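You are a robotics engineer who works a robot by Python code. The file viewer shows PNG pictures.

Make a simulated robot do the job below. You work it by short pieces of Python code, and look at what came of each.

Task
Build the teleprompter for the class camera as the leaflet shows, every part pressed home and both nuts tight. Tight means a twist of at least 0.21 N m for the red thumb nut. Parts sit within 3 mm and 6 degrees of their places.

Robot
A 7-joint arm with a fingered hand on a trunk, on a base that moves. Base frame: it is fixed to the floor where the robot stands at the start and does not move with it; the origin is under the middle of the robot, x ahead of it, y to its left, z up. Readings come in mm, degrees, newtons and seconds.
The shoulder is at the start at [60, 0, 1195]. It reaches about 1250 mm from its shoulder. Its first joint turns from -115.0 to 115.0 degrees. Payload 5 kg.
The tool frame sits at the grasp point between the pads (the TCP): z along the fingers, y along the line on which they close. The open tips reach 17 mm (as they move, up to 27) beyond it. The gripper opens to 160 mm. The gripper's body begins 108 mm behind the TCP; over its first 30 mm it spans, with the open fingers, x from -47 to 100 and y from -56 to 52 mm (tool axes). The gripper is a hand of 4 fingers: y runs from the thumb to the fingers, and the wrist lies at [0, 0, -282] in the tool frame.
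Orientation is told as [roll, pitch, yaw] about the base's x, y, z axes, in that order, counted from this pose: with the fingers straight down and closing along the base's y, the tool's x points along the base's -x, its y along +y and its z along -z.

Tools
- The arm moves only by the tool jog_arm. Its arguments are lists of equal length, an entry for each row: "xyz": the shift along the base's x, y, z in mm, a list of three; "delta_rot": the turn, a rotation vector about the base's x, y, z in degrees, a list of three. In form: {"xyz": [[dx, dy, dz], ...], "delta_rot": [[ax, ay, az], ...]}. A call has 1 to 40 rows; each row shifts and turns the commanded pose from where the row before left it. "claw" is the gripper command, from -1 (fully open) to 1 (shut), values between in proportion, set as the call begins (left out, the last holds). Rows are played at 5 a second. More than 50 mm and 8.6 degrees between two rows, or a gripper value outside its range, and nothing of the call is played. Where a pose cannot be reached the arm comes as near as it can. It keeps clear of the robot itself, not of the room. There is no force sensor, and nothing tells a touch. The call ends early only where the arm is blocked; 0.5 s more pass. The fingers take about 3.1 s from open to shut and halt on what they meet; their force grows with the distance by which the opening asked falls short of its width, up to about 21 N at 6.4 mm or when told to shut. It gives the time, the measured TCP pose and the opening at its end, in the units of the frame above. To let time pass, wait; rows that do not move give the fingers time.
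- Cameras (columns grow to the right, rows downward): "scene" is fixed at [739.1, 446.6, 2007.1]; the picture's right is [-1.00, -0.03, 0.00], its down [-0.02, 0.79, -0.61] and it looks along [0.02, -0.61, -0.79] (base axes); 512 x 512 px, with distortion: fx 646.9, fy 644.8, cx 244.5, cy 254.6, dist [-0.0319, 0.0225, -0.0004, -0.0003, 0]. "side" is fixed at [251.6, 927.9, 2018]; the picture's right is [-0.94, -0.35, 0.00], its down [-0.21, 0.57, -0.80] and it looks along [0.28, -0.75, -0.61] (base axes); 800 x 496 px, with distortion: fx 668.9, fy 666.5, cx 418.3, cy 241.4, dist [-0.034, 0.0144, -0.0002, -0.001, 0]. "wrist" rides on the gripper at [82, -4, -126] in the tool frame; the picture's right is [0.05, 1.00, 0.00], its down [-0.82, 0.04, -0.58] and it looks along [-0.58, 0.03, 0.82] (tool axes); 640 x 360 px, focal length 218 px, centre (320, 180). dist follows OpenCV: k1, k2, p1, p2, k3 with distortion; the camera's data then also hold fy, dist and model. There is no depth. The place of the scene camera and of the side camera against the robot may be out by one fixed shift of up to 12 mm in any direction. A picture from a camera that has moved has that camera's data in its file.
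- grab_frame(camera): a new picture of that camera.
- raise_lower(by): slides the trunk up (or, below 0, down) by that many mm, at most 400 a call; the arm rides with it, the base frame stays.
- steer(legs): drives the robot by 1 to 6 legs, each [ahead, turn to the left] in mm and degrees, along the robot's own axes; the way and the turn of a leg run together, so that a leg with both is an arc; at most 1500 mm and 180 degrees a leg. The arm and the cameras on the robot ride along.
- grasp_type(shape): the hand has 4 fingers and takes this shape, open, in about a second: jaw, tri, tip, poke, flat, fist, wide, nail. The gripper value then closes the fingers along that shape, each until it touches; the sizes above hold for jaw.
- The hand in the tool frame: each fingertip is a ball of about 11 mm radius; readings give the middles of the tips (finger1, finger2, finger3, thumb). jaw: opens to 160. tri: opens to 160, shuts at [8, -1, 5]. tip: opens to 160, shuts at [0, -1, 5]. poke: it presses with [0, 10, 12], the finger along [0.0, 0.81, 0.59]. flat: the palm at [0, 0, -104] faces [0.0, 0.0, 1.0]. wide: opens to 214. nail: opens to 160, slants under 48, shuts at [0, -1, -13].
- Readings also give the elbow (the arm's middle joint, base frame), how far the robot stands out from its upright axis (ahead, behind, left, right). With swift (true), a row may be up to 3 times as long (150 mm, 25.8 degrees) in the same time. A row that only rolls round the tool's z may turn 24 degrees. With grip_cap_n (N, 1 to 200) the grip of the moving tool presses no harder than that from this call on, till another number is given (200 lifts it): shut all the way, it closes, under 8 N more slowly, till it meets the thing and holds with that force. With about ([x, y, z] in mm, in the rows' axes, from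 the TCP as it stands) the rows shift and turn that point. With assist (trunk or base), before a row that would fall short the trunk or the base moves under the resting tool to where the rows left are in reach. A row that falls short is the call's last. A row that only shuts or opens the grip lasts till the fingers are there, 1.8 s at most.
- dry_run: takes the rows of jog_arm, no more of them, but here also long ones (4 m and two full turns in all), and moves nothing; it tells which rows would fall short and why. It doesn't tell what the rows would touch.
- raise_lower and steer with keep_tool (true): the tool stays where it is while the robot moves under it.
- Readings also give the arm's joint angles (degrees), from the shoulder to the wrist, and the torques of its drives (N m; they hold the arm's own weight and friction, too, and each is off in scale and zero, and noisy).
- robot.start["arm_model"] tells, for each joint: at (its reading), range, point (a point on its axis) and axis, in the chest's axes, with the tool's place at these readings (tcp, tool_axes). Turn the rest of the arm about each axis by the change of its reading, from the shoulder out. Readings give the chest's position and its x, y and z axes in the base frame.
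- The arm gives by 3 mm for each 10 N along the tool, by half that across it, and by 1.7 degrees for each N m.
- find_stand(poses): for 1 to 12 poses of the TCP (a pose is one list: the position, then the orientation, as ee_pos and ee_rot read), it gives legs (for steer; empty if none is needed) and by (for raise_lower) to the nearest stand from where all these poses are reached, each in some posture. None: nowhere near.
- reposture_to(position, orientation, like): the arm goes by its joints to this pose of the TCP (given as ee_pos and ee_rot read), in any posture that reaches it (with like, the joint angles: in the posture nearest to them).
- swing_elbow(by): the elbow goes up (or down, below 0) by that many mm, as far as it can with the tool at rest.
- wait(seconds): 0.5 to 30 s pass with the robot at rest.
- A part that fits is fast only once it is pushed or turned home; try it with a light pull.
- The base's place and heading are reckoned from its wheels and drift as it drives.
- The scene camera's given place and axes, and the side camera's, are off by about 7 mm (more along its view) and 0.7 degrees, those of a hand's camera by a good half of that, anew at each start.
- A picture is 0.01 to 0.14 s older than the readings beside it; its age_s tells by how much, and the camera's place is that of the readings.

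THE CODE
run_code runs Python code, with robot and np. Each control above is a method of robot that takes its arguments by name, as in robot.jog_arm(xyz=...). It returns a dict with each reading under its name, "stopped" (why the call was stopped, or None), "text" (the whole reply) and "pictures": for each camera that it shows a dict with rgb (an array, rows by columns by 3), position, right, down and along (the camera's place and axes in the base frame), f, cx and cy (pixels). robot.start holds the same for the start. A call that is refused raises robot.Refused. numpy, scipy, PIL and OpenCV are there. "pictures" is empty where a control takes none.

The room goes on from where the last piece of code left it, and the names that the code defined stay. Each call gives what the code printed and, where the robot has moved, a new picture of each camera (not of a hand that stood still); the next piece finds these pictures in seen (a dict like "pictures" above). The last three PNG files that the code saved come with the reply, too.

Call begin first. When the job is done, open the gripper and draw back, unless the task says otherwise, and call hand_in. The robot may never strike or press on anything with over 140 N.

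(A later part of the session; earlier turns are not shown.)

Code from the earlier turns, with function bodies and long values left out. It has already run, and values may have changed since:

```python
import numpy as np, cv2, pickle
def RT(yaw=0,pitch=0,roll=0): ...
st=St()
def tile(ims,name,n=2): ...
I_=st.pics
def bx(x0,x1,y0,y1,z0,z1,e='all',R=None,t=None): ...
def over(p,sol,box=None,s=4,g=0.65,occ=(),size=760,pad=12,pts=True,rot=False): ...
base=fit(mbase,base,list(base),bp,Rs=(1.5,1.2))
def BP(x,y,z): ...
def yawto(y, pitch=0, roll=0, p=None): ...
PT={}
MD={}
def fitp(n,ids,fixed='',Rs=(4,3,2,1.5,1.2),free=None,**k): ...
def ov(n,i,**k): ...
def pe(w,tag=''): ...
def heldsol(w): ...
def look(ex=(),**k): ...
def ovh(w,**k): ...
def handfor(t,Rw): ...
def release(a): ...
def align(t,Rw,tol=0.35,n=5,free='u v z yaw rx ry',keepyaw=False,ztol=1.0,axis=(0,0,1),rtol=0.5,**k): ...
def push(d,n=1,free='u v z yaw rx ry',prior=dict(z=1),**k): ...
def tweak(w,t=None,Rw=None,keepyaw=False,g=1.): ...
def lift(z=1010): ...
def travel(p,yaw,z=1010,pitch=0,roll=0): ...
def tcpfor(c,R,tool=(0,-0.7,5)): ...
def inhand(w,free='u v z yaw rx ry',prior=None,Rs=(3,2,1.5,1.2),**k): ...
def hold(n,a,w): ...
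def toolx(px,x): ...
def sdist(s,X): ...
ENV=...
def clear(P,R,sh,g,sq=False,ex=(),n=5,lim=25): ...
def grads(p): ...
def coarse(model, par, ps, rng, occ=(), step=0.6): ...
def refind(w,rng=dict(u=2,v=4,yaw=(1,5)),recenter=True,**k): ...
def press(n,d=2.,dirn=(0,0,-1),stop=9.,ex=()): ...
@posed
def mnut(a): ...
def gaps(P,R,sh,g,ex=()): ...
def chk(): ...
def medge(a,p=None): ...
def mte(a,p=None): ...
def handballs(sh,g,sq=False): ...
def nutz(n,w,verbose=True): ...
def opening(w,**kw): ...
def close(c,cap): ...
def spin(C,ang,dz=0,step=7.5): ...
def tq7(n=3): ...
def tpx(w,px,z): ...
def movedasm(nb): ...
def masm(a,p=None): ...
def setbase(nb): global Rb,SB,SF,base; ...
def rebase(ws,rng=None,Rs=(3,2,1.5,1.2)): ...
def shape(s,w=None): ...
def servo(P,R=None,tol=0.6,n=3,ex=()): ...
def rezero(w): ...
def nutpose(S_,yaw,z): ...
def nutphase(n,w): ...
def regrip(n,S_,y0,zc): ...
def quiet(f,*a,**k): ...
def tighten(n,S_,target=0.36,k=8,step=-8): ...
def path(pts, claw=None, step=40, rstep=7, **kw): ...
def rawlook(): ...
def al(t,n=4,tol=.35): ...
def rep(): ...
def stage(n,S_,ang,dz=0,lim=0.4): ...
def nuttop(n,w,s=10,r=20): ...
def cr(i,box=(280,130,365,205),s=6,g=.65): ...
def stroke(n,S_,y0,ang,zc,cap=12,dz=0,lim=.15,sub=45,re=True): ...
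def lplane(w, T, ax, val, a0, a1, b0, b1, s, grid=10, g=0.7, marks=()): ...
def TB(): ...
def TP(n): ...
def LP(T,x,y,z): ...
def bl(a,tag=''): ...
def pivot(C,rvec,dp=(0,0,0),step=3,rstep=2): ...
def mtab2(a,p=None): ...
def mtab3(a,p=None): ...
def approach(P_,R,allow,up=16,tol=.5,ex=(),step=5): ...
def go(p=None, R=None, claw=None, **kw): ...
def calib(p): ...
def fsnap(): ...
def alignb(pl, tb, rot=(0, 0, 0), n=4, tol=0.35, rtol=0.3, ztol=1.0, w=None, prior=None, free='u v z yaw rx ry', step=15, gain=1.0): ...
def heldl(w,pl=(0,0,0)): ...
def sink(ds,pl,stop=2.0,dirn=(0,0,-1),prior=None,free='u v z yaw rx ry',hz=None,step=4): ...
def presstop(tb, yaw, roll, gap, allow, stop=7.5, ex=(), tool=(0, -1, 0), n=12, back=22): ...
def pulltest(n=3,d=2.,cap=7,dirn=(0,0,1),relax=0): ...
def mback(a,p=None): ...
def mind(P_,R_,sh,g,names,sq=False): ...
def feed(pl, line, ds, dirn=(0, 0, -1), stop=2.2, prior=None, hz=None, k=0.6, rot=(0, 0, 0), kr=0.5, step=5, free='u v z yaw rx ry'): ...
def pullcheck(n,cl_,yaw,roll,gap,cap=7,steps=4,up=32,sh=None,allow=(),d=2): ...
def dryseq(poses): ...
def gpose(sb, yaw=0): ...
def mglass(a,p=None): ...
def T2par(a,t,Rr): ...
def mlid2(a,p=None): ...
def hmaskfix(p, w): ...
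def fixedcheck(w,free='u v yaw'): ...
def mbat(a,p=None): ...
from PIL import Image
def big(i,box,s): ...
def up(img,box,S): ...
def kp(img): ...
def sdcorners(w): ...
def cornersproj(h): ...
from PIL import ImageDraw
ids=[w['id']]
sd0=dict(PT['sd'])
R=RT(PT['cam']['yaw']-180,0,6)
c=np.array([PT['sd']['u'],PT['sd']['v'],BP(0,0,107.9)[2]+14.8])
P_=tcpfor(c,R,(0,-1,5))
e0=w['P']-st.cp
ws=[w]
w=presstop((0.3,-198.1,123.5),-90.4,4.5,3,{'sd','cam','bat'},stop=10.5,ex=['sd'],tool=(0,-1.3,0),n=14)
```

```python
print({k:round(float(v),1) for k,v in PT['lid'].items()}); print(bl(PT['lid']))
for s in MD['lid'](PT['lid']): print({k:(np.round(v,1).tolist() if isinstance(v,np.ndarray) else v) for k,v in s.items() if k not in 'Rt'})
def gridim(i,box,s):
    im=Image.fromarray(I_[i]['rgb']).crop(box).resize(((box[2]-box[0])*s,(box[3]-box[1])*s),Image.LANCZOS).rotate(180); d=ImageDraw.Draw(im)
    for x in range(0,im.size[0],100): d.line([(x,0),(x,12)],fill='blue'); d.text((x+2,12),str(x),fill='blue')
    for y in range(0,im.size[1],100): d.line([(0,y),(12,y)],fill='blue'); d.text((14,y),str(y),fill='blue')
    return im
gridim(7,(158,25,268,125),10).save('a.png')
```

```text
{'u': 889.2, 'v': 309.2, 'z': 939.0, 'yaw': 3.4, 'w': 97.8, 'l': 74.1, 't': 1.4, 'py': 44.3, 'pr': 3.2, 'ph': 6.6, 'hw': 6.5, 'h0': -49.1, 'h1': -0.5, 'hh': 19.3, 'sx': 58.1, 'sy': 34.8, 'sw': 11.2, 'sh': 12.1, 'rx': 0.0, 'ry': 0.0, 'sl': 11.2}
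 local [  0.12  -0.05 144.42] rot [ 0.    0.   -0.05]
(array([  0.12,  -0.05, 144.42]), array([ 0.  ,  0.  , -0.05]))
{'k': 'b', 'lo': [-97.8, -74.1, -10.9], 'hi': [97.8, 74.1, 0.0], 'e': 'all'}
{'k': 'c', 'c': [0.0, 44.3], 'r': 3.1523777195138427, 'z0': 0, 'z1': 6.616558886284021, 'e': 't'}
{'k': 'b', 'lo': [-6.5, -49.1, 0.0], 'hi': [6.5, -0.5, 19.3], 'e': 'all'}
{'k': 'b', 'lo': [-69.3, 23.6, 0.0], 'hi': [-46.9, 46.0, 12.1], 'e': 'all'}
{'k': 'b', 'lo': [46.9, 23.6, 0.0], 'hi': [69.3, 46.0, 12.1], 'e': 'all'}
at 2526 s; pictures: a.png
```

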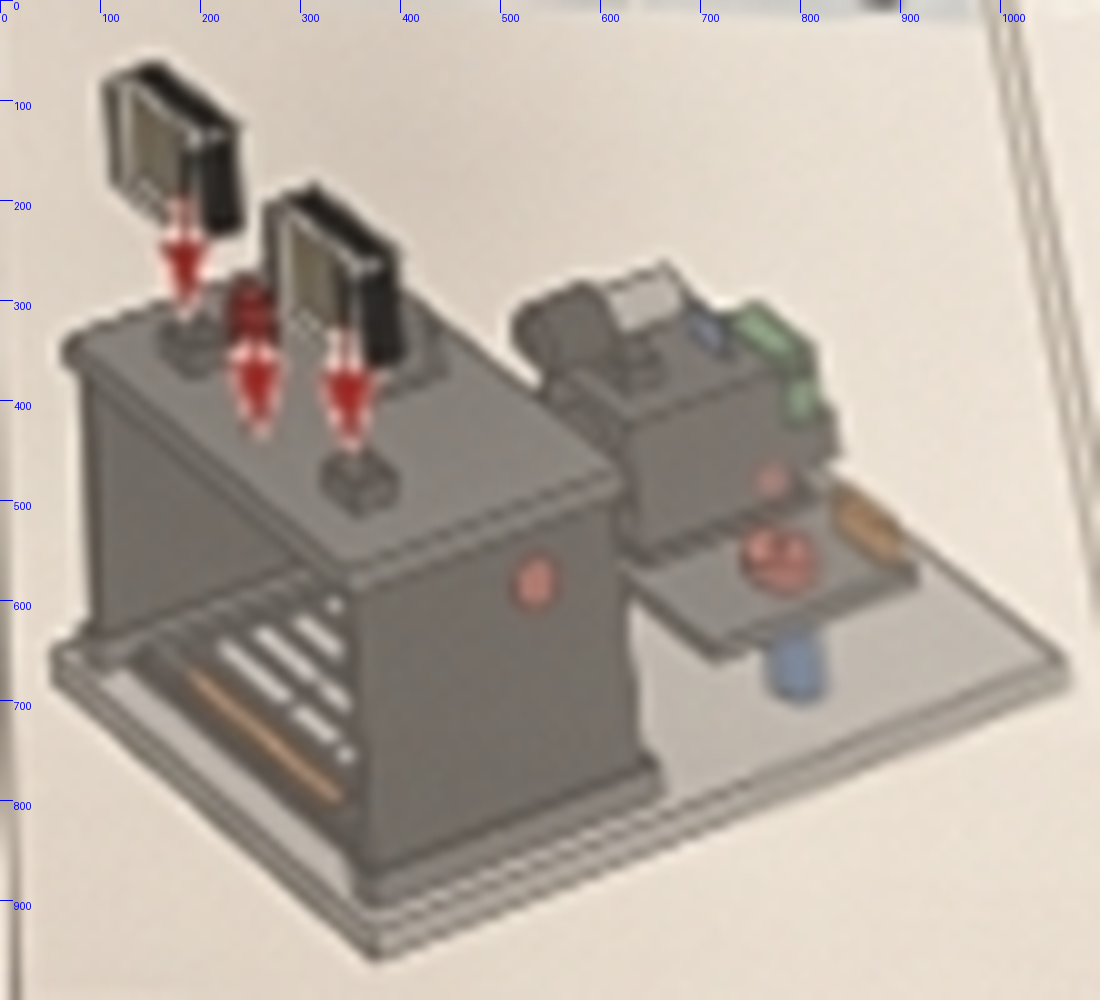

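```python
pts=[((107,81.1,0),(55,652)),((-107,81.1,0),(374,930)),((-107,-276.8,0),(1066,660)),((-107,81.1,-14.5),(376,960)),((-107,-276.8,-14.5),(1068,686)),((107,81.1,-14.5),(56,680)),
((97.8,74.1,144.4),(66,340)),((-97.8,74.1,144.4),(345,563)),((-97.8,-74.1,144.4),(618,466)),
((-28.3,-127.8,107.9),(622,425)),((-28.3,-127.8,46.8),(640,558)),((29.5,-127.8,107.9),(548,366)),((-68,-170,62),(778,548))]
def dlt(pts):
    A=[]
    for X,(x,y) in pts:
        X=np.r_[np.array(X)/100,1]; x/=500;y/=500; A+= [np.r_[X,0*X,-x*X],np.r_[0*X,X,-y*X]]
    M=np.linalg.svd(np.array(A))[2][-1].reshape(3,4)
    return lambda X:(lambda h:h[...,:2]/h[...,2:]*500)(np.concatenate([np.array(X,float)/100,np.ones(np.shape(X)[:-1]+(1,))],-1)@M.T)
PJ=dlt(pts); print([tuple((PJ(X)-x).round(0)) for X,x in pts])
def drawbox(d,PJ,lo,hi,col):
    import itertools
    C=np.array(list(itertools.product(*zip(lo,hi)))); q=PJ(C)
    for i in range(8):
        for j in range(i):
            if (C[i]!=C[j]).sum()==1: d.line([tuple(q[i]),tuple(q[j])],fill=col)
im=gridim(7,(158,25,268,125),10); d=ImageDraw.Draw(im)
drawbox(d,PJ,(-11.6,-199,107.9),(12.4,-197,123.6),'cyan'); drawbox(d,PJ,(-18.7,-238,74),(19,-216,103.6),'yellow'); drawbox(d,PJ,(-28.3,-212.2,46.8),(29.5,-127.8,107.9),'white'); drawbox(d,PJ,(-9.7,-162.2,107.9),(10.7,-141.8,117.1),'white')
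im.crop((480,230,880,600)).resize((1000,925),Image.LANCZOS).save('a.png')
```

```text
[(np.float64(-0.0), np.float64(-3.0)), (np.float64(-1.0), np.float64(-4.0)), (np.float64(-4.0), np.float64(-3.0)), (np.float64(1.0), np.float64(2.0)), (np.float64(2.0), np.float64(4.0)), (np.float64(-0.0), np.float64(3.0)), (np.float64(2.0), np.float64(1.0)), (np.float64(-3.0), np.float64(2.0)), (np.float64(2.0), np.float64(-1.0)), (np.float64(4.0), np.float64(3.0)), (np.float64(5.0), np.float64(3.0)), (np.float64(-7.0), np.float64(-3.0)), (np.float64(0.0), np.float64(-3.0))]
at 2526 s; pictures: a.png
```

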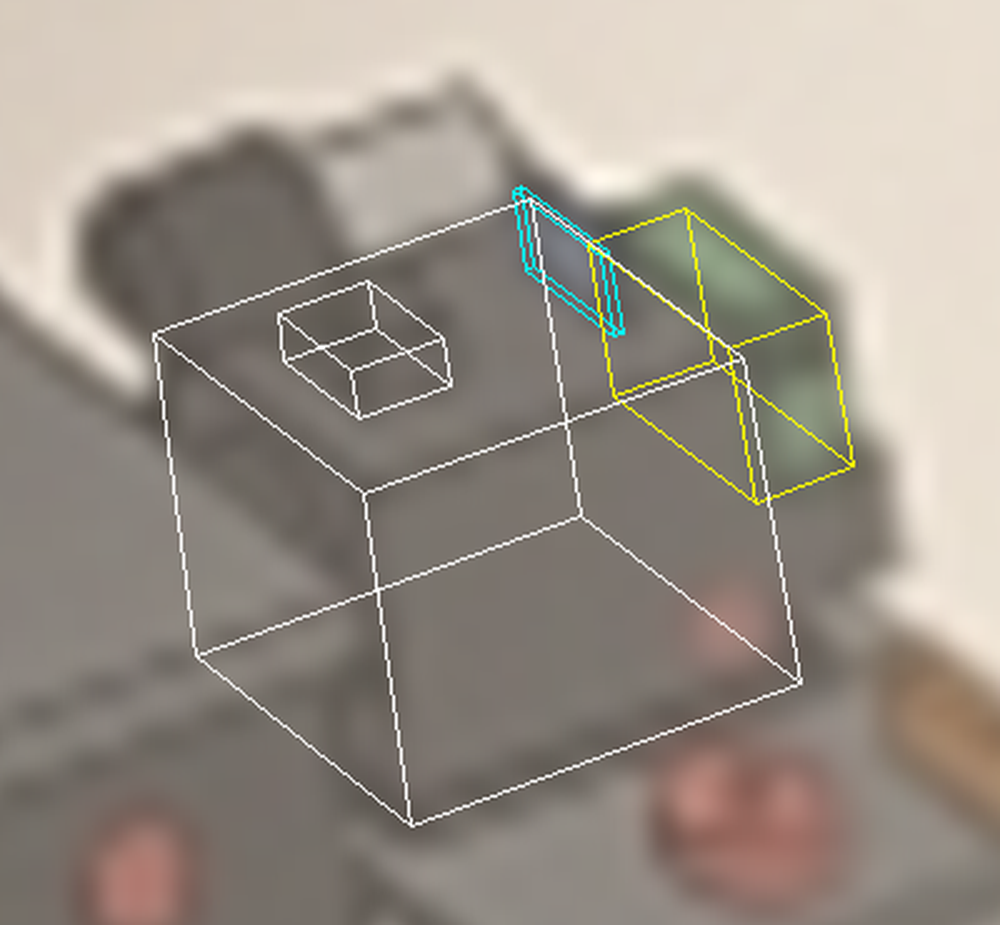

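```python
st.allow=set(); print(ENV['pentray'],ENV['wall'],ENV['rim'])
lift(1000); opening(34,grip_cap_n=200)
yawto(-87,0,0,[900,-300,980]); 
go([900,-440,930]); w=look(); idm=[w['id']]
go([930,-490,915]); w=look(); idm.append(w['id'])
yawto(-135,0,0,[920,-440,925]); w=look(); idm.append(w['id'])
tile([Image.fromarray(I_[i]['rgb']) for i in idm],'a.png',2)
```

```text
[{'k': 'b', 'lo': array([   0., -660.,  900.]), 'hi': array([1010., -585.,  945.]), 'e': 'all', 'R': array([[1., 0., 0.],
       [0., 1., 0.],
       [0., 0., 1.]]), 't': array([0., 0., 0.])}] [{'k': 'b', 'lo': array([   0., -700.,    0.]), 'hi': array([1400., -635., 2000.]), 'e': 'all', 'R': array([[1., 0., 0.],
       [0., 1., 0.],
       [0., 0., 1.]]), 't': array([0., 0., 0.])}] [{'k': 'b', 'lo': array([ 750., -570.,  780.]), 'hi': array([755., -15., 797.]), 'e': 'all', 'R': array([[1., 0., 0.],
       [0., 1., 0.],
       [0., 0., 1.]]), 't': array([0., 0., 0.])}, {'k': 'b', 'lo': array([1102., -570.,  780.]), 'hi': array([1109.,  -15.,  797.]), 'e': 'all', 'R': array([[1., 0., 0.],
       [0., 1., 0.],
       [0., 0., 1.]]), 't': array([0., 0., 0.])}, {'k': 'b', 'lo': array([ 750., -572.,  780.]), 'hi': array([1107., -565.,  797.]), 'e': 'all', 'R': array([[1., 0., 0.],
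       [0., 1., 0.],
       [0., 0., 1.]]), 't': array([0., 0., 0.])}, {'k': 'b', 'lo': array([750., -20., 780.]), 'hi': array([1107.,  -14.,  797.]), 'e': 'all', 'R': array([[1., 0., 0.],
       [0., 1., 0.],
       [0., 0., 1.]]), 't': array([0., 0., 0.])}]
at 2536 s; pictures: scene, wrist, side, a.png
```

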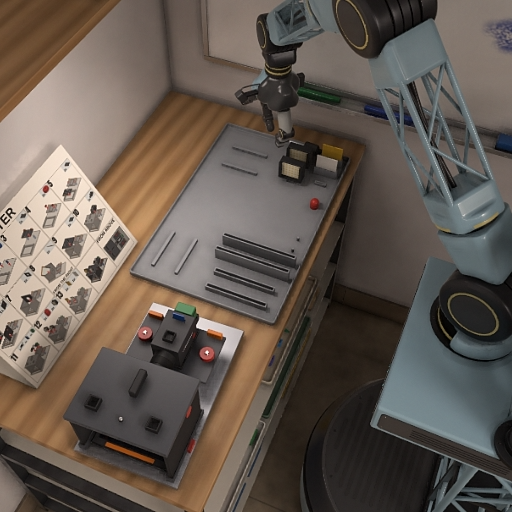

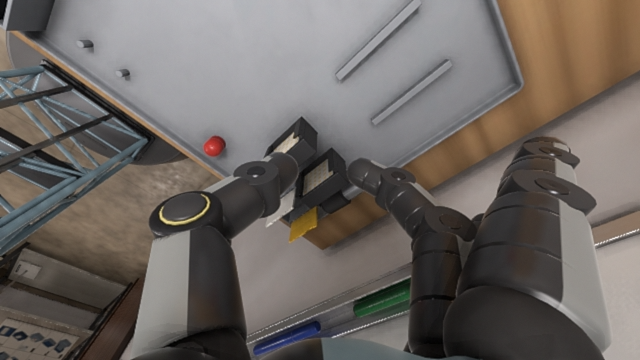

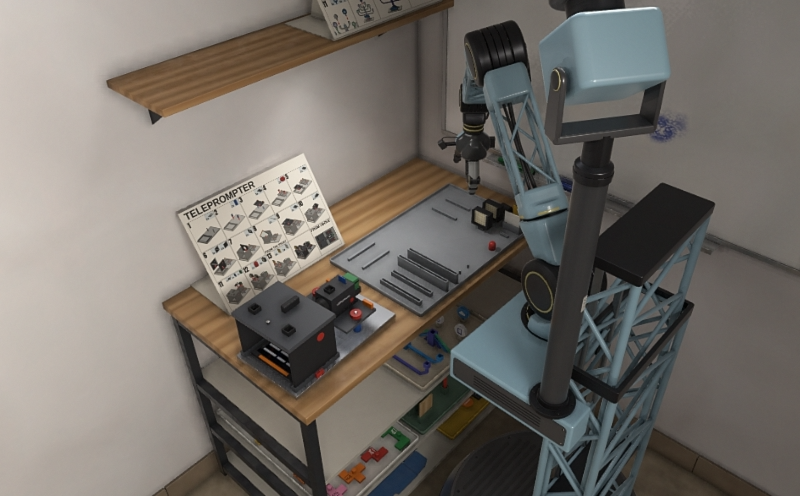

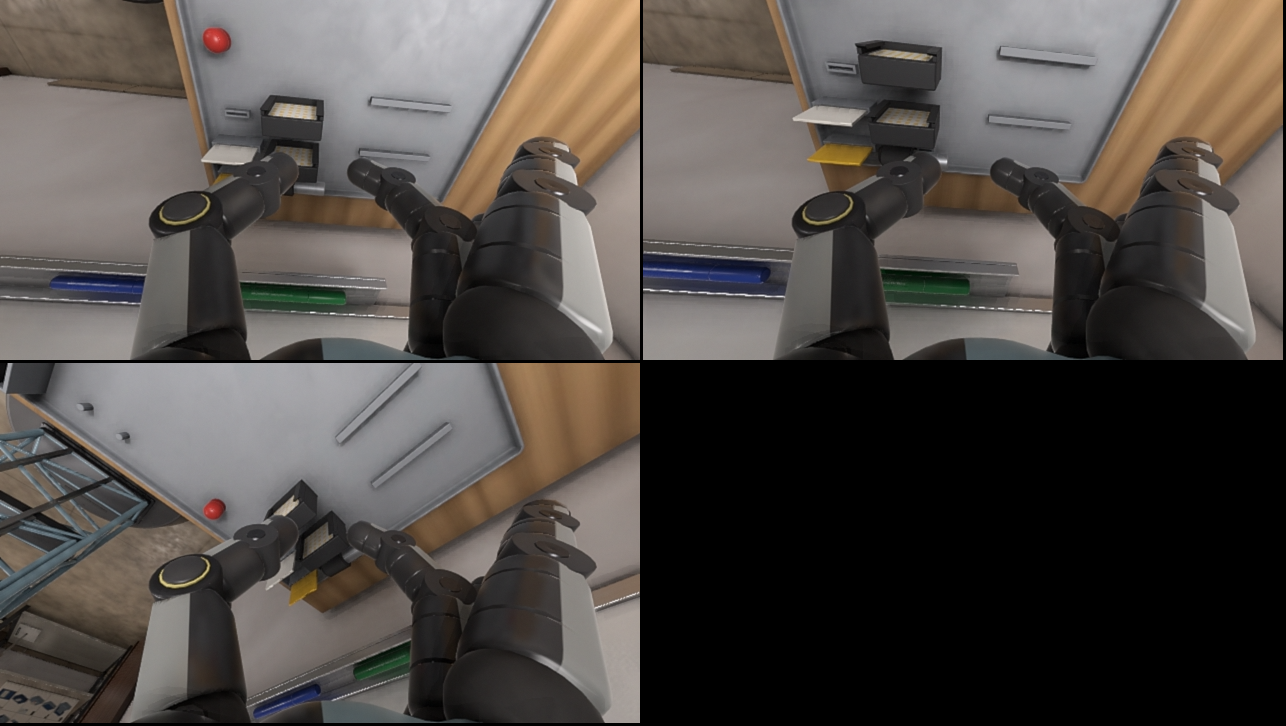

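```python
yawto(0,0,0,[930,-450,935]); go([930,-500,925]); w=look(); idm.append(w['id'])
go([900,-505,915]); w=look(); idm.append(w['id'])
go([870,-505,915]); w=look(); idm.append(w['id'])
tile([cr(I_[idm[0]],(320,240,420,330),6),cr(I_[idm[1]],(310,230,410,320),6)],'a.png',2)
tile([ov('mic',i,size=500,pad=25) for i in idm[-3:]],'b.png',3)
```

```text
at 2544 s; pictures: scene, wrist, side, a.png, b.png
```

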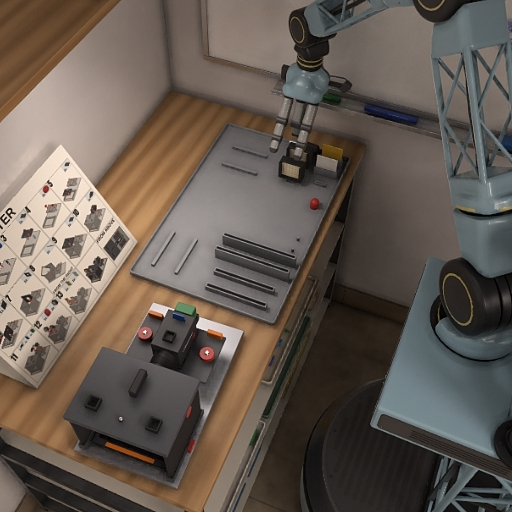

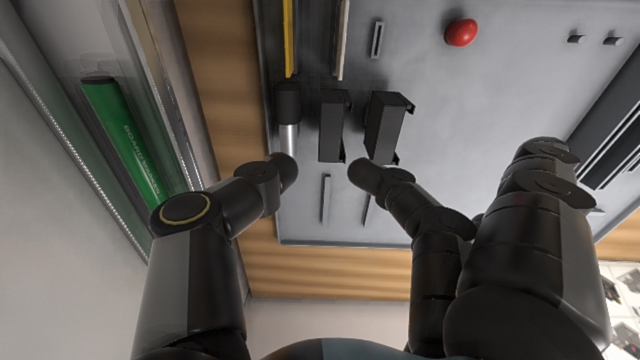

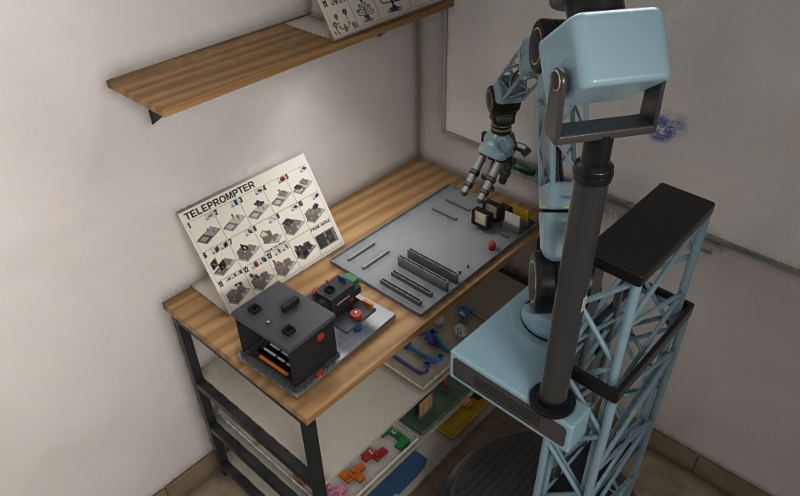

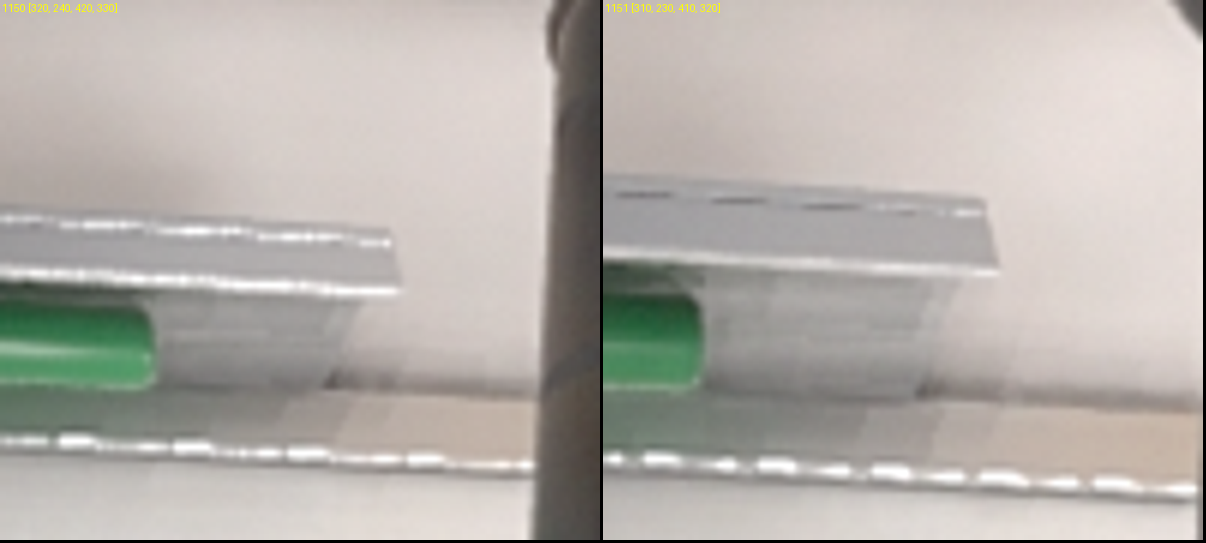

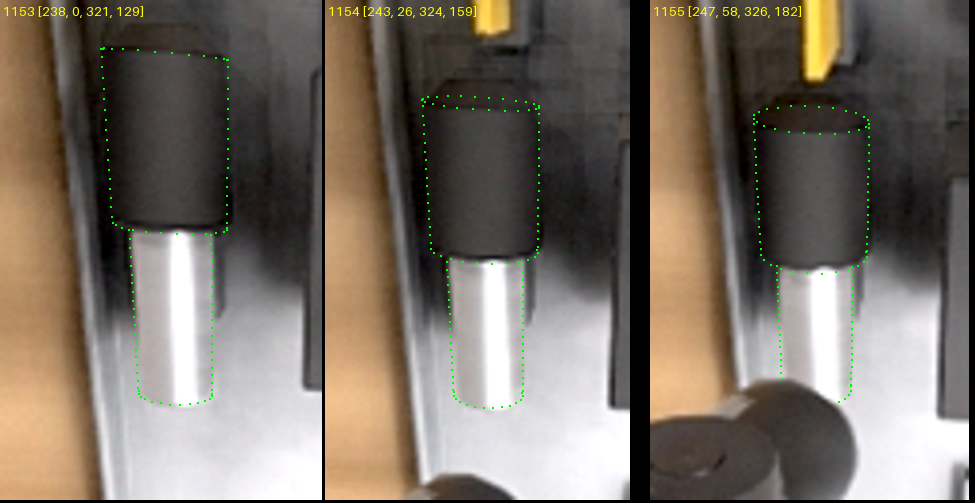

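```python
def tri2(obs):
    A=np.zeros((3,3)); b=np.zeros(3)
    for p,(x,y) in obs:
        d=p['along']+p['right']*(x-p['cx'])/p['f']+p['down']*(y-p['cy'])/p['f']; d/=np.linalg.norm(d); M=np.eye(3)-np.outer(d,d); A+=M; b+=M@p['position']
    return np.linalg.solve(A,b)
print(tri2([(I_[1150],(386.2,288)),(I_[1151],(375.7,274.8))]),tri2([(I_[1150],(384.5,277.7)),(I_[1151],(373.3,262.5))]))
fitp('mic',idm,free='u v z yaw')
for n in ['led1','led2']: fitp(n,idm,free='u v z yaw')
for s in MD['led2'](PT['led2']): print({k:(np.round(v,1).tolist() if isinstance(v,np.ndarray) else v) for k,v in s.items() if k not in 'Rt'})
tile([over(I_[i],ENV['pentray'],size=600,pad=5) for i in [1150,1155]],'a.png',2)
```

```text
[ 998.89 -609.4   920.45] [ 994.33 -596.6   914.98]
mic fit n=317 med|e|=0.34 in=0.57: u 882.39(0.10), v -545.08(0.12), z 815.09(0.28), yaw 89.45(0.29)
led1 fit n=790 med|e|=0.31 in=0.59: u 869.68(0.05), v -443.44(0.04), z 851.28(0.17), yaw 0.55(0.11)
led2 fit n=748 med|e|=0.22 in=0.70: u 870.07(0.06), v -497.85(0.05), z 851.51(0.16), yaw 0.66(0.12)
{'k': 'b', 'lo': [-30.8, -12.9, -50.2], 'hi': [30.8, 10.0, 0.0], 'e': 'all'}
{'k': 'b', 'lo': [-30.8, 10.0, -50.2], 'hi': [-23.4, 15.7, -1.0], 'e': 'v'}
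{'k': 'b', 'lo': [23.4, 10.0, -50.2], 'hi': [30.8, 15.7, -1.0], 'e': 'v'}
{'k': 'b', 'lo': [-30.8, 10.0, -50.2], 'hi': [30.8, 15.7, -42.6], 'e': 'tb'}
at 2544 s; pictures: a.png
```

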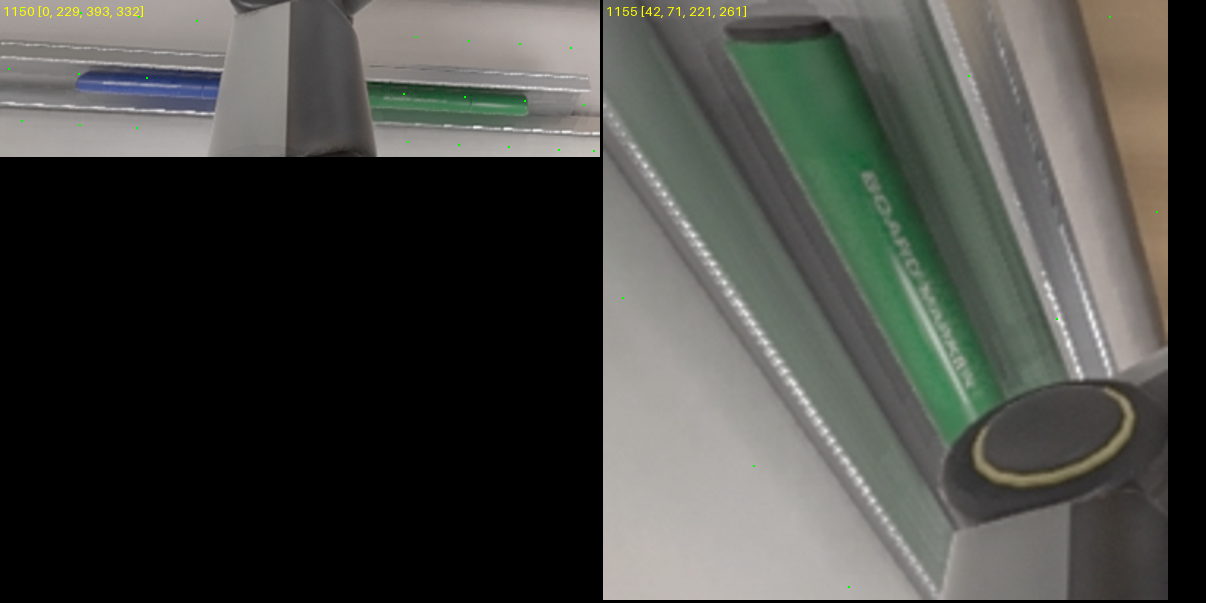

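```python
def vz(obs):
    A=np.zeros((2,2)); b=np.zeros(2)
    for p,(x,y) in obs:
        d=(p['along']+p['right']*(x-p['cx'])/p['f']+p['down']*(y-p['cy'])/p['f'])[1:]; d/=np.linalg.norm(d); M=np.eye(2)-np.outer(d,d); A+=M; b+=M@p['position'][1:]
    return np.linalg.solve(A,b)
print(vz([(I_[1150],(386.2,288)),(I_[1151],(375.7,274.8)),(I_[1155],(181.9,156.4))]),vz([(I_[1150],(384.5,277.7)),(I_[1151],(373.3,262.5)),(I_[1155],(194.5,162.8))]))
tile([cr(I_[1155],(60,0,260,200),5),cr(I_[1154],(60,0,260,200),5)],'a.png',2)
```

```text
[-595.41  928.74] [-598.46  913.77]
at 2544 s; pictures: none, as the robot has not moved
```

```python
ENV['pentray']=[bx([0,-660,909],[1001,-593,931]) ,bx([0,-660,909],[985,-603,938])]
print(ENV['pentray'][0].keys())
for s in ENV['pentray']: s.setdefault('R',np.eye(3)); s.setdefault('t',np.zeros(3))
OB={n:[s for s in (ENV[n] if n in ENV else MD[n](PT[n])) if not s.get('ghost')] for n in ['pentray','wall','rim','tray','table','led1','led2','yel','white','bars']}
def hbarr(sh,g,sq):
    hb=handballs(sh,g,sq); return np.array([b[1] for b in hb],float),np.array([b[2] for b in hb],float),[b[0] for b in hb]
def mincl(P_,R,H,OB):
    X=H[0]@R.T+P_; best=(1e9,)
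    for n,S_ in OB.items():
        d=np.min([sdist(s,X) for s in S_],0)-H[1]; i=d.argmin()
        if d[i]<best[0]: best=(round(d[i],1),n,H[2][i])
    return best
Tm=TP('mic')
from scipy.optimize import minimize
for sh in ['tip','jaw']:
  H=hbarr(sh,26,False)
  for y0 in [0,-180]:
    for s_ in [-27,-22,-16,-10,0]:
        c=LP(Tm,0,s_,0); best=None
        for pit in range(-60,61,10):
            for rol in range(-30,31,10):
              for dy in [-10,0,10]:
                R=RT(y0+dy,pit,rol); P_=tcpfor(c,R,(0,-1,5)); m=mincl(P_,R,H,OB)
                if best is None or m[0]>best[0][0]: best=(m,pit,rol,dy)
        print(sh,y0,s_,best)
```

```text
Traceback (most recent call last):
  File "code249", line 1, in <module>
    ENV['pentray']=[bx([0,-660,909],[1001,-593,931]) ,bx([0,-660,909],[985,-603,938])]
                    ~~^^^^^^^^^^^^^^^^^^^^^^^^^^^^^^
TypeError: bx() missing 4 required positional arguments: 'y0', 'y1', 'z0', and 'z1'
at 2544 s; pictures: none, as the robot has not moved
```

```python
ENV['pentray']=[bx(0,1001,-660,-593,909,931),bx(0,985,-660,-603,909,938)]
for s in ENV['pentray']: s.setdefault('R',np.eye(3)); s.setdefault('t',np.zeros(3))
print(ENV['pentray'][0])
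OB={n:[s for s in (ENV[n] if n in ENV else MD[n](PT[n])) if not s.get('ghost')] for n in ['pentray','wall','rim','tray','table','led1','led2','yel','white','bars']}
def hbarr(sh,g,sq):
    hb=handballs(sh,g,sq); return np.array([b[1] for b in hb],float),np.array([b[2] for b in hb],float),[b[0] for b in hb]
def mincl(P_,R,H,OB):
    X=H[0]@R.T+P_; best=(1e9,)
    for n,S_ in OB.items():
        d=np.min([sdist(s,X) for s in S_],0)-H[1]; i=d.argmin()
        if d[i]<best[0]: best=(round(float(d[i]),1),n,H[2][i])
    return best
Tm=TP('mic')
for sh in ['tip']:
  H=hbarr(sh,25,False)
  for y0 in [0,-180]:
    for s_ in [-27,-22,-16,-10]:
        c=LP(Tm,0,s_,0); res=[]
        for pit in range(-60,61,10):
            for rol in range(-30,31,10):
              for dy in [-10,0,10]:
                R=RT(y0+dy,pit,rol); P_=tcpfor(c,R,(0,-1,5)); res.append((mincl(P_,R,H,OB),pit,rol,dy))
        res.sort(key=lambda r:-r[0][0]); print(sh,y0,s_,res[:3])
```

```text
{'k': 'b', 'lo': array([   0., -660.,  909.]), 'hi': array([1001., -593.,  931.]), 'e': 'all', 'R': array([[1., 0., 0.],
       [0., 1., 0.],
       [0., 0., 1.]]), 't': array([0., 0., 0.])}
tip 0 -27 [((-4.0, 'pentray', 'palm'), 60, 0, 0), ((-4.7, 'bars', 'f3-0'), 40, -10, -10), ((-5.3, 'pentray', 'palm'), 50, 0, 0)]
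tip 0 -22 [((-5.0, 'pentray', 'palm'), 60, 0, 0), ((-5.5, 'led1', 'f1-0'), 40, -10, -10), ((-6.8, 'tray', 'f3-tip'), 50, -10, -10)]
tip 0 -16 [((-7.2, 'led1', 'f1-0'), 50, -10, -10), ((-7.5, 'led2', 'f2-0'), 60, 0, 0), ((-8.0, 'led1', 'f1-0'), 50, 0, 0)]
tip 0 -10 [((-11.4, 'led2', 'f2-0'), 60, -10, -10), ((-11.6, 'led2', 'f2-0'), 50, -10, -10), ((-12.0, 'led2', 'f2-0'), 60, 10, 10)]
tip -180 -27 [((-12.3, 'led2', 'thumb-0'), -50, 30, 10), ((-12.4, 'led2', 'thumb-0'), -60, 30, 10), ((-13.8, 'wall', 'f3-tip'), -40, 30, 10)]
tip -180 -22 [((-16.1, 'led2', 'thumb-1'), -60, 30, 10), ((-16.2, 'wall', 'f1-tip'), 30, 30, -10), ((-16.3, 'led2', 'thumb-1'), -50, 30, 10)]
tip -180 -16 [((-16.1, 'wall', 'f1-tip'), 30, 30, -10), ((-16.9, 'led1', 'thumb-2'), 40, 30, -10), ((-17.9, 'led1', 'thumb-2'), 50, 30, -10)]
tip -180 -10 [((-17.5, 'led2', 'thumb-1'), 30, 30, -10), ((-18.3, 'led2', 'thumb-1'), 40, 30, -10), ((-18.6, 'wall', 'f1-tip'), 20, 30, -10)]
at 2544 s; pictures: none, as the robot has not moved
```

```python
for n in ['r1','r2','r3','r4']: print(n,{k:round(float(v),1) for k,v in PT[n].items()})
print(ENV['bars'],ENV['pegs'])
OB1={n:v for n,v in OB.items() if n!='led2'}; OB1['mic']=[s for s in MD['mic'](PT['mic']) if not s.get('ghost')]
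T2=TP('led2')
for dz in [4,6,8,10]:
  for rol in [0,3,6,10]:
    H=hbarr('tip',29,False); R=RT(.6,0,rol); P_=tcpfor(LP(T2,0,-1.5,-dz),R,(0,-1,5)); H2=hbarr('tip',20,True)
    print('led2',dz,rol,mincl(P_,R,H,OB1),mincl(P_,R,H2,OB1))
OB2={n:v for n,v in OB.items() if n!='led2'}
for rol in [0,-5,-10,-15]:
    R=RT(-.5,0,rol); P_=tcpfor(LP(Tm,0,-1,1),R,(0,-1,5)); print('mic',rol,mincl(P_,R,hbarr('tip',28,False),OB2),mincl(P_,R,hbarr('tip',17,True),OB2))
```

```text
r1 {'u': 851.5, 'v': -50.0, 'z': 786.0, 'yaw': 0.0, 'w': 74.0, 'l': 6.0, 'h': 11.0}
r2 {'u': 851.5, 'v': -96.0, 'z': 786.0, 'yaw': 0.0, 'w': 74.0, 'l': 6.0, 'h': 11.0}
r3 {'u': 851.5, 'v': -142.2, 'z': 786.0, 'yaw': 0.0, 'w': 91.0, 'l': 6.0, 'h': 32.0}
r4 {'u': 851.5, 'v': -185.0, 'z': 786.0, 'yaw': 0.0, 'w': 91.0, 'l': 6.0, 'h': 31.0}
[{'k': 'b', 'lo': array([ 960., -428.,  786.]), 'hi': array([1060. , -420. ,  794.5]), 'e': 'all', 'R': array([[1., 0., 0.],
       [0., 1., 0.],
       [0., 0., 1.]]), 't': array([0., 0., 0.])}, {'k': 'b', 'lo': array([ 960., -498.,  786.]), 'hi': array([1060. , -490. ,  794.5]), 'e': 'all', 'R': array([[1., 0., 0.],
       [0., 1., 0.],
       [0., 0., 1.]]), 't': array([0., 0., 0.])}] [{'k': 'c', 'c': array([ 780., -235.]), 'r': 3, 'z0': 786, 'z1': 797, 'e': 'all', 'R': array([[1., 0., 0.],
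       [0., 1., 0.],
       [0., 0., 1.]]), 't': array([0., 0., 0.])}, {'k': 'c', 'c': array([ 780., -266.]), 'r': 3, 'z0': 786, 'z1': 797, 'e': 'all', 'R': array([[1., 0., 0.],
       [0., 1., 0.],
       [0., 0., 1.]]), 't': array([0., 0., 0.])}]
led2 4 0 (-3.3, 'led1', 'f2-0') (-0.8, 'led1', 'f2-0')
led2 4 3 (-1.5, 'led1', 'f2-0') (1.2, 'led1', 'f2-0')
led2 4 6 (0.3, 'led1', 'f2-0') (3.0, 'led1', 'f2-0')
led2 4 10 (2.4, 'led1', 'f2-0') (5.1, 'led1', 'f2-0')
led2 6 0 (-4.5, 'led1', 'f2-0') (-2.2, 'led1', 'f2-0')
led2 6 3 (-2.9, 'led1', 'f2-0') (-0.4, 'led1', 'f2-0')
led2 6 6 (-1.2, 'led1', 'f2-0') (1.6, 'led1', 'f2-0')
led2 6 10 (1.4, 'led1', 'f2-0') (3.8, 'led1', 'f2-0')
led2 8 0 (-6.2, 'led1', 'f2-0') (-3.5, 'led1', 'f2-0')
led2 8 3 (-4.0, 'led1', 'f2-0') (-1.8, 'led1', 'f2-0')
led2 8 6 (-2.5, 'led1', 'f2-0') (0.1, 'led1', 'f2-0')
led2 8 10 (-0.1, 'led1', 'f2-0') (2.7, 'led1', 'f2-0')
led2 10 0 (-7.9, 'led1', 'f2-0') (-5.2, 'led1', 'f2-1')
led2 10 3 (-5.7, 'led1', 'f2-0') (-3.0, 'led1', 'f2-0')
led2 10 6 (-3.5, 'led1', 'f2-0') (-1.3, 'led1', 'f2-0')
led2 10 10 (-1.4, 'led1', 'f2-0') (1.2, 'led1', 'f2-0')
mic 0 (-16.5, 'pentray', 'thumb-2') (-21.7, 'led1', 'f1-0')
mic -5 (-17.4, 'led1', 'f1-1') (-22.7, 'led1', 'f1-0')
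mic -10 (-18.8, 'led1', 'f1-1') (-22.0, 'led1', 'f1-0')
mic -15 (-20.0, 'led1', 'f1-1') (-22.3, 'led1', 'f1-1')
at 2544 s; pictures: none, as the robot has not moved
```

```python
for rol in [-10,-13,-16,-19]:
    R=RT(-.5,0,rol); P_=tcpfor(LP(Tm,0,0,1),R,(0,-1,5)); print('mic',rol,mincl(P_,R,hbarr('jaw',34,False),OB2),mincl(P_,R,hbarr('jaw',18,True),OB2))
opening(29,grip_cap_n=200)
R=RT(.65,0,9); Pl=tcpfor(LP(T2,0,-2.4,-6.5),R,(0,-1,5)); Rl=R
print(mincl(Pl,R,hbarr('tip',29,False),OB1),mind(Pl,R,'tip',29,['led2','led1','mic']))
go(Pl+[0,-3,40],R); st.yaw=.65; st.allow={'led1','led2'}
w=approach(Pl,R,{'led1','led2','mic'},up=20); print(mind(w['P'],w['R'],'tip',29,['led2','led1','mic']))
tile([cr(w,(250,90,420,230),6)],'a.png',1)
```

```text
mic -10 (-5.8, 'pentray', 'thumb-2') (-3.2, 'pentray', 'thumb-2')
mic -13 (-2.9, 'pentray', 'thumb-2') (0.5, 'pentray', 'thumb-2')
mic -16 (-0.8, 'pentray', 'thumb-2') (2.8, 'pentray', 'thumb-2')
mic -19 (1.9, 'led1', 'f1-2') (5.9, 'pentray', 'thumb-2')
(1.0, 'led1', 'f2-0') {'led2': (np.float64(2.9), 'f2-tip'), 'led1': (np.float64(1.0), 'f2-0'), 'mic': (np.float64(5.9), 'thumb-tip')}
  servo 1156 [ -0.44   5.11 -27.98] [ 0.17  0.34 -0.  ]
  servo 1157 [-0.01  0.81 -0.16] [ 0.04 -0.06  0.15]
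  servo 1158 [-0.57 -0.24  0.05] [ 0.05 -0.08  0.18]
 1160 P [ 871.4  -498.56  850.4 ] ypr [0.44 0.06 9.03] P-cp [ 0.2  -0.97  7.61] read-P [-0.39 -0.6  -0.5 ] gap 28.9
miss [-1.3  -1.49 -0.3 ]
{'led2': (np.float64(2.0), 'thumb-tip'), 'led1': (np.float64(0.2), 'f2-0'), 'mic': (np.float64(7.0), 'thumb-tip')}
at 2552 s; pictures: scene, wrist, side, a.png
```

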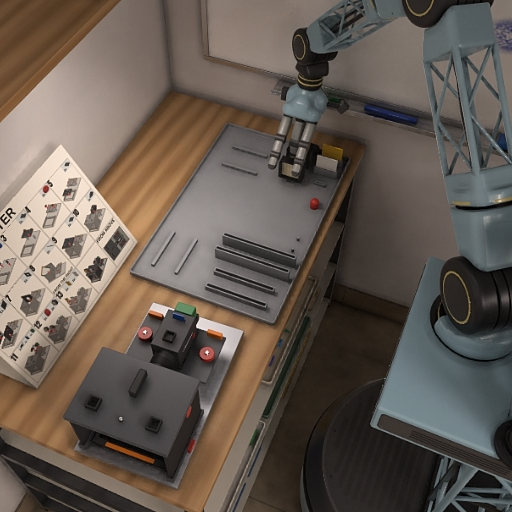

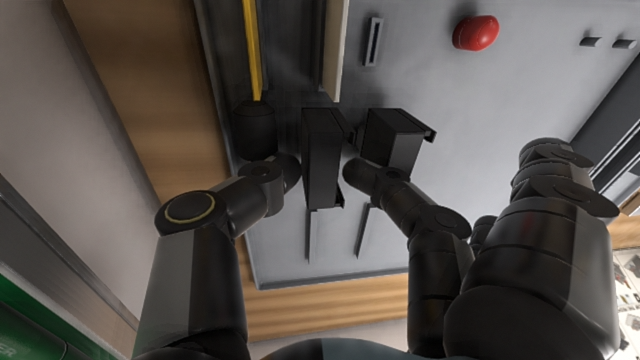

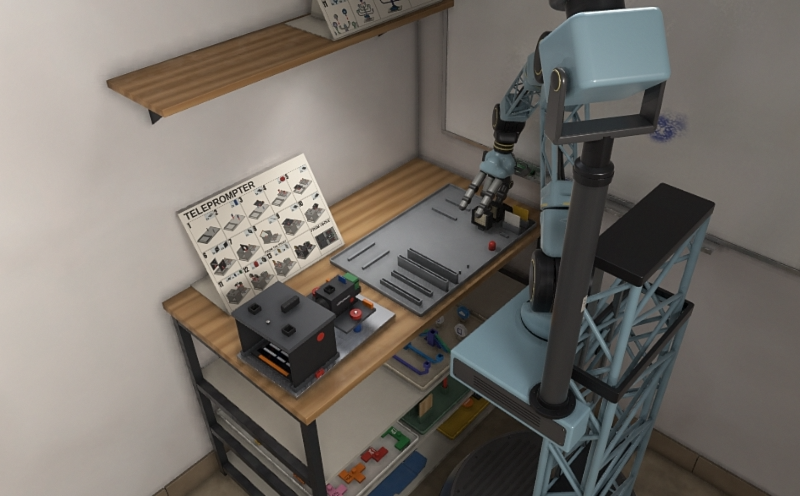

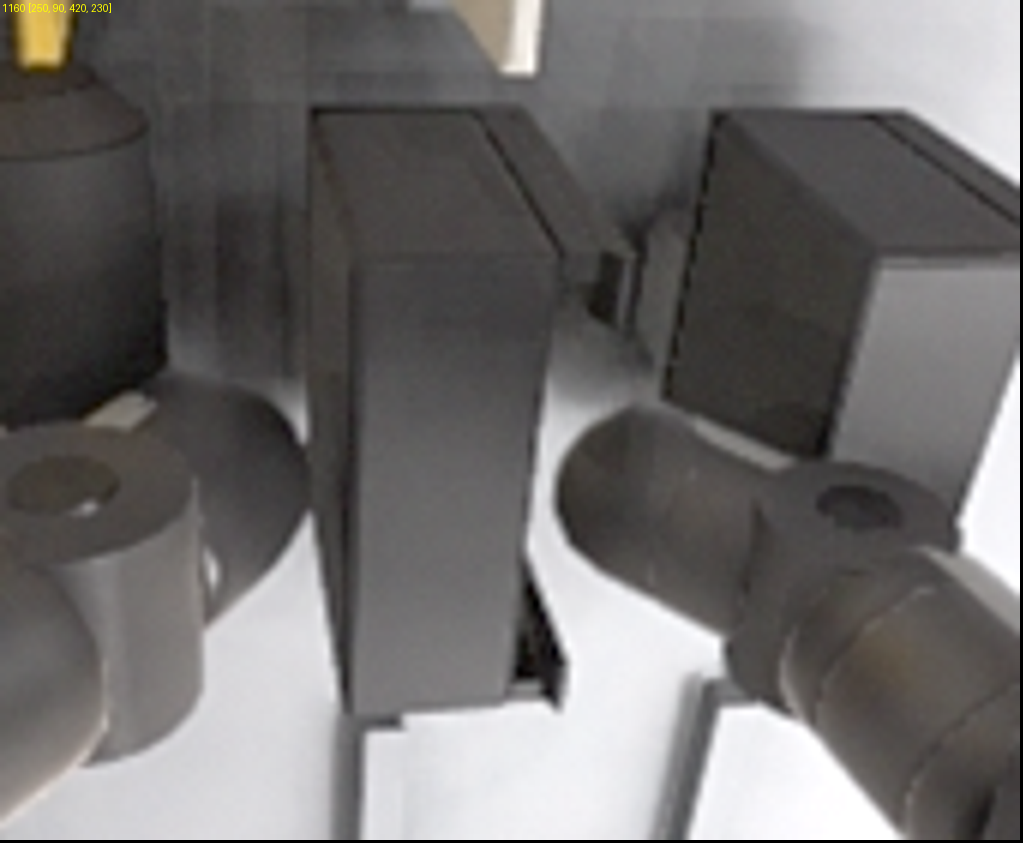

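```python
close(0,6); close(0,16); w=look(['led2']); pe(w); print(st.tips[1],st.tips[3])
fitp('led2',[w['id']],free='u v z yaw rx',prior=dict(u=.5,v=1,z=.3,yaw=1,rx=2)); hold('led2',PT['led2'],w)
ws=[w]
for dz in [6,10,14]:
    go(st.cp+[0,0,dz],step=6); w=look(); inhand(w,prior=dict(z=1)); ws.append(w)
tile([cr(x,(270,80,400,230),3) for x in ws],'a.png',4)
```

```text
1161 P [ 871.16 -499.27  849.87] ypr [0.45 0.05 9.  ] P-cp [-0.04 -1.69  7.09] read-P [-0.11  0.02 -0.17] gap 16.9
[ 0.1 19.5  5.4] [ -0.2 -20.7   4.3]
led2 fit n=83 med|e|=0.26 in=0.59: u 869.77(0.17), v -497.85(0.14), z 851.43(0.28), yaw 1.67(0.29), rx -0.02(0.37)
in hand u -1.37 v 1.66 z 1.31 yaw 1.22 rx -9.01 ry -0.05
fit n=86 med|e|=0.27 in=0.63: u -1.06(0.40), v 1.66(0.15), z 0.73(0.42), yaw 1.34(0.26), rx -8.09(0.32), ry 0.43(0.52)
fit n=89 med|e|=0.23 in=0.65: u -1.06(0.35), v 1.64(0.14), z 0.69(0.41), yaw 1.33(0.23), rx -7.15(0.28), ry 0.38(0.44)
fit n=86 med|e|=0.18 in=0.65: u -1.03(0.39), v 1.63(0.13), z 0.67(0.41), yaw 1.34(0.21), rx -7.04(0.26), ry 0.41(0.50)
at 2559 s; pictures: scene, wrist, side, a.png
```

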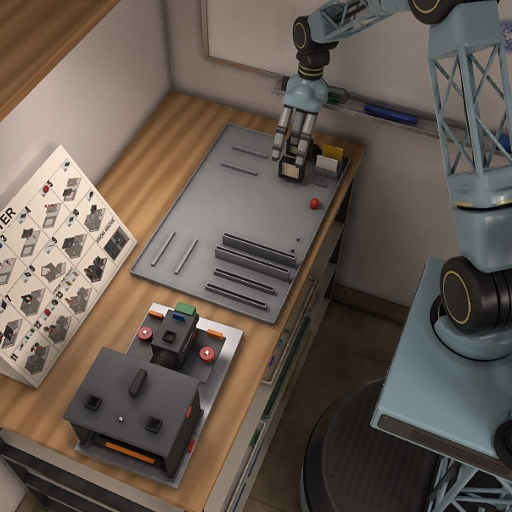

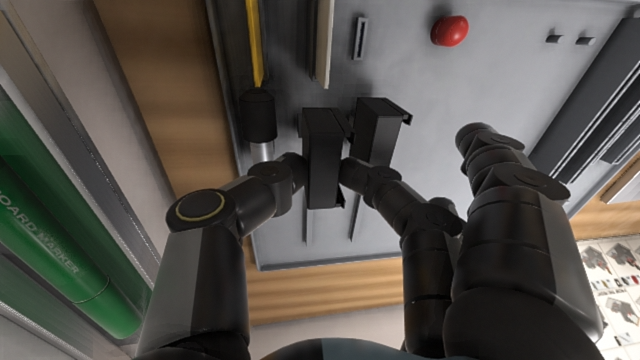

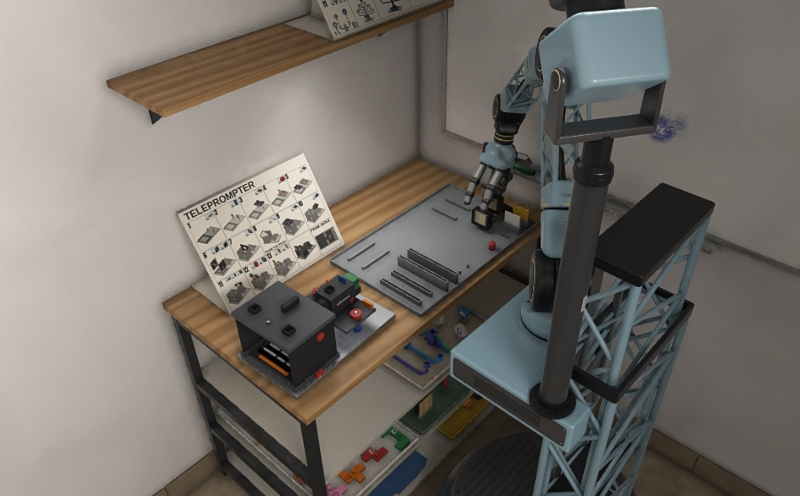

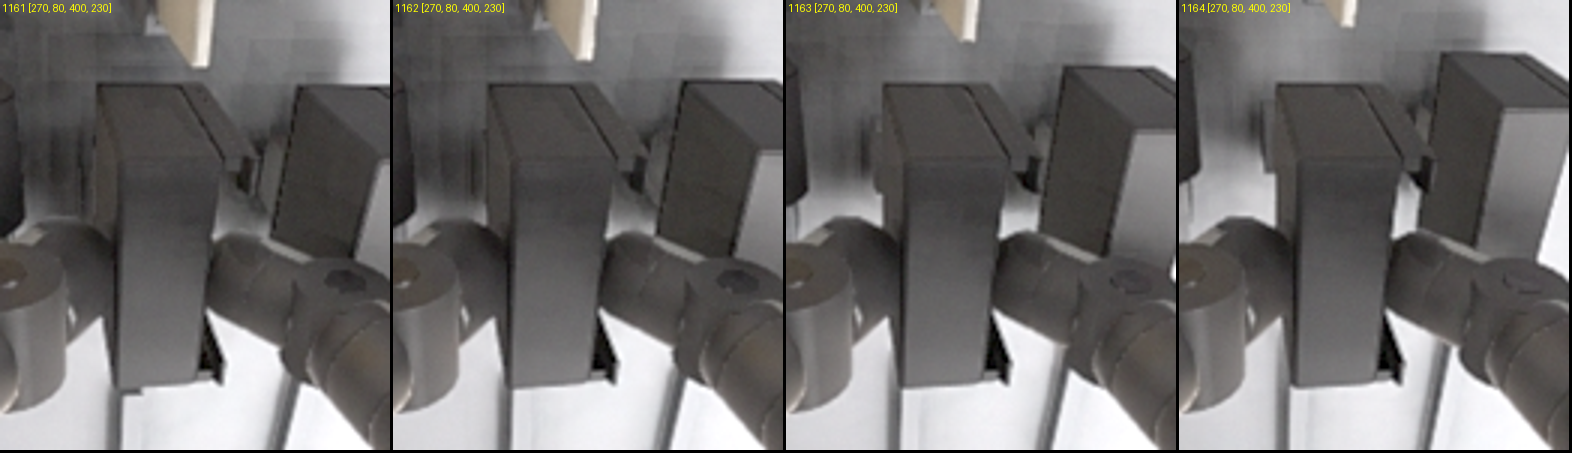

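```python
go(st.cp+[0,0,55],step=15); st.allow=set(); w=look()
st.h['y0']=-10.3; st.h0=dict(st.h)
inhand(w,free='u v z yaw rx ry y0 y1 y2 h w',prior=dict(z=1,y0=1,y1=.01,y2=1,h=.5,w=.3)); w_=w
go([870,-380,950],RT(0,0,7)); yawto(-90,0,7,[860,-163,930]); w=look(); inhand(w); idr=[w['id']]
a,b=fsnap()
tile([ovh(w_,size=500),ovh(w,size=500),over(b,heldsol(w),size=500,pad=25,g='auto')],'a.png',3)
```

```text
fit n=94 med|e|=0.10 in=0.81: u -1.16(0.57), v 1.46(0.18), z 0.75(0.73), yaw 0.66(0.20), rx -8.66(0.23), ry 0.19(0.56), y0 -11.29(0.20), y1 10.00(0.01), y2 16.50(0.39), h 50.25(0.49), w 30.70(0.22)
fit n=99 med|e|=0.16 in=0.75: u -0.88(0.19), v 1.63(0.11), z 0.67(0.26), yaw 0.62(0.18), rx -8.92(0.23), ry 0.63(0.29)
at 2566 s; pictures: scene, wrist, side, a.png
```

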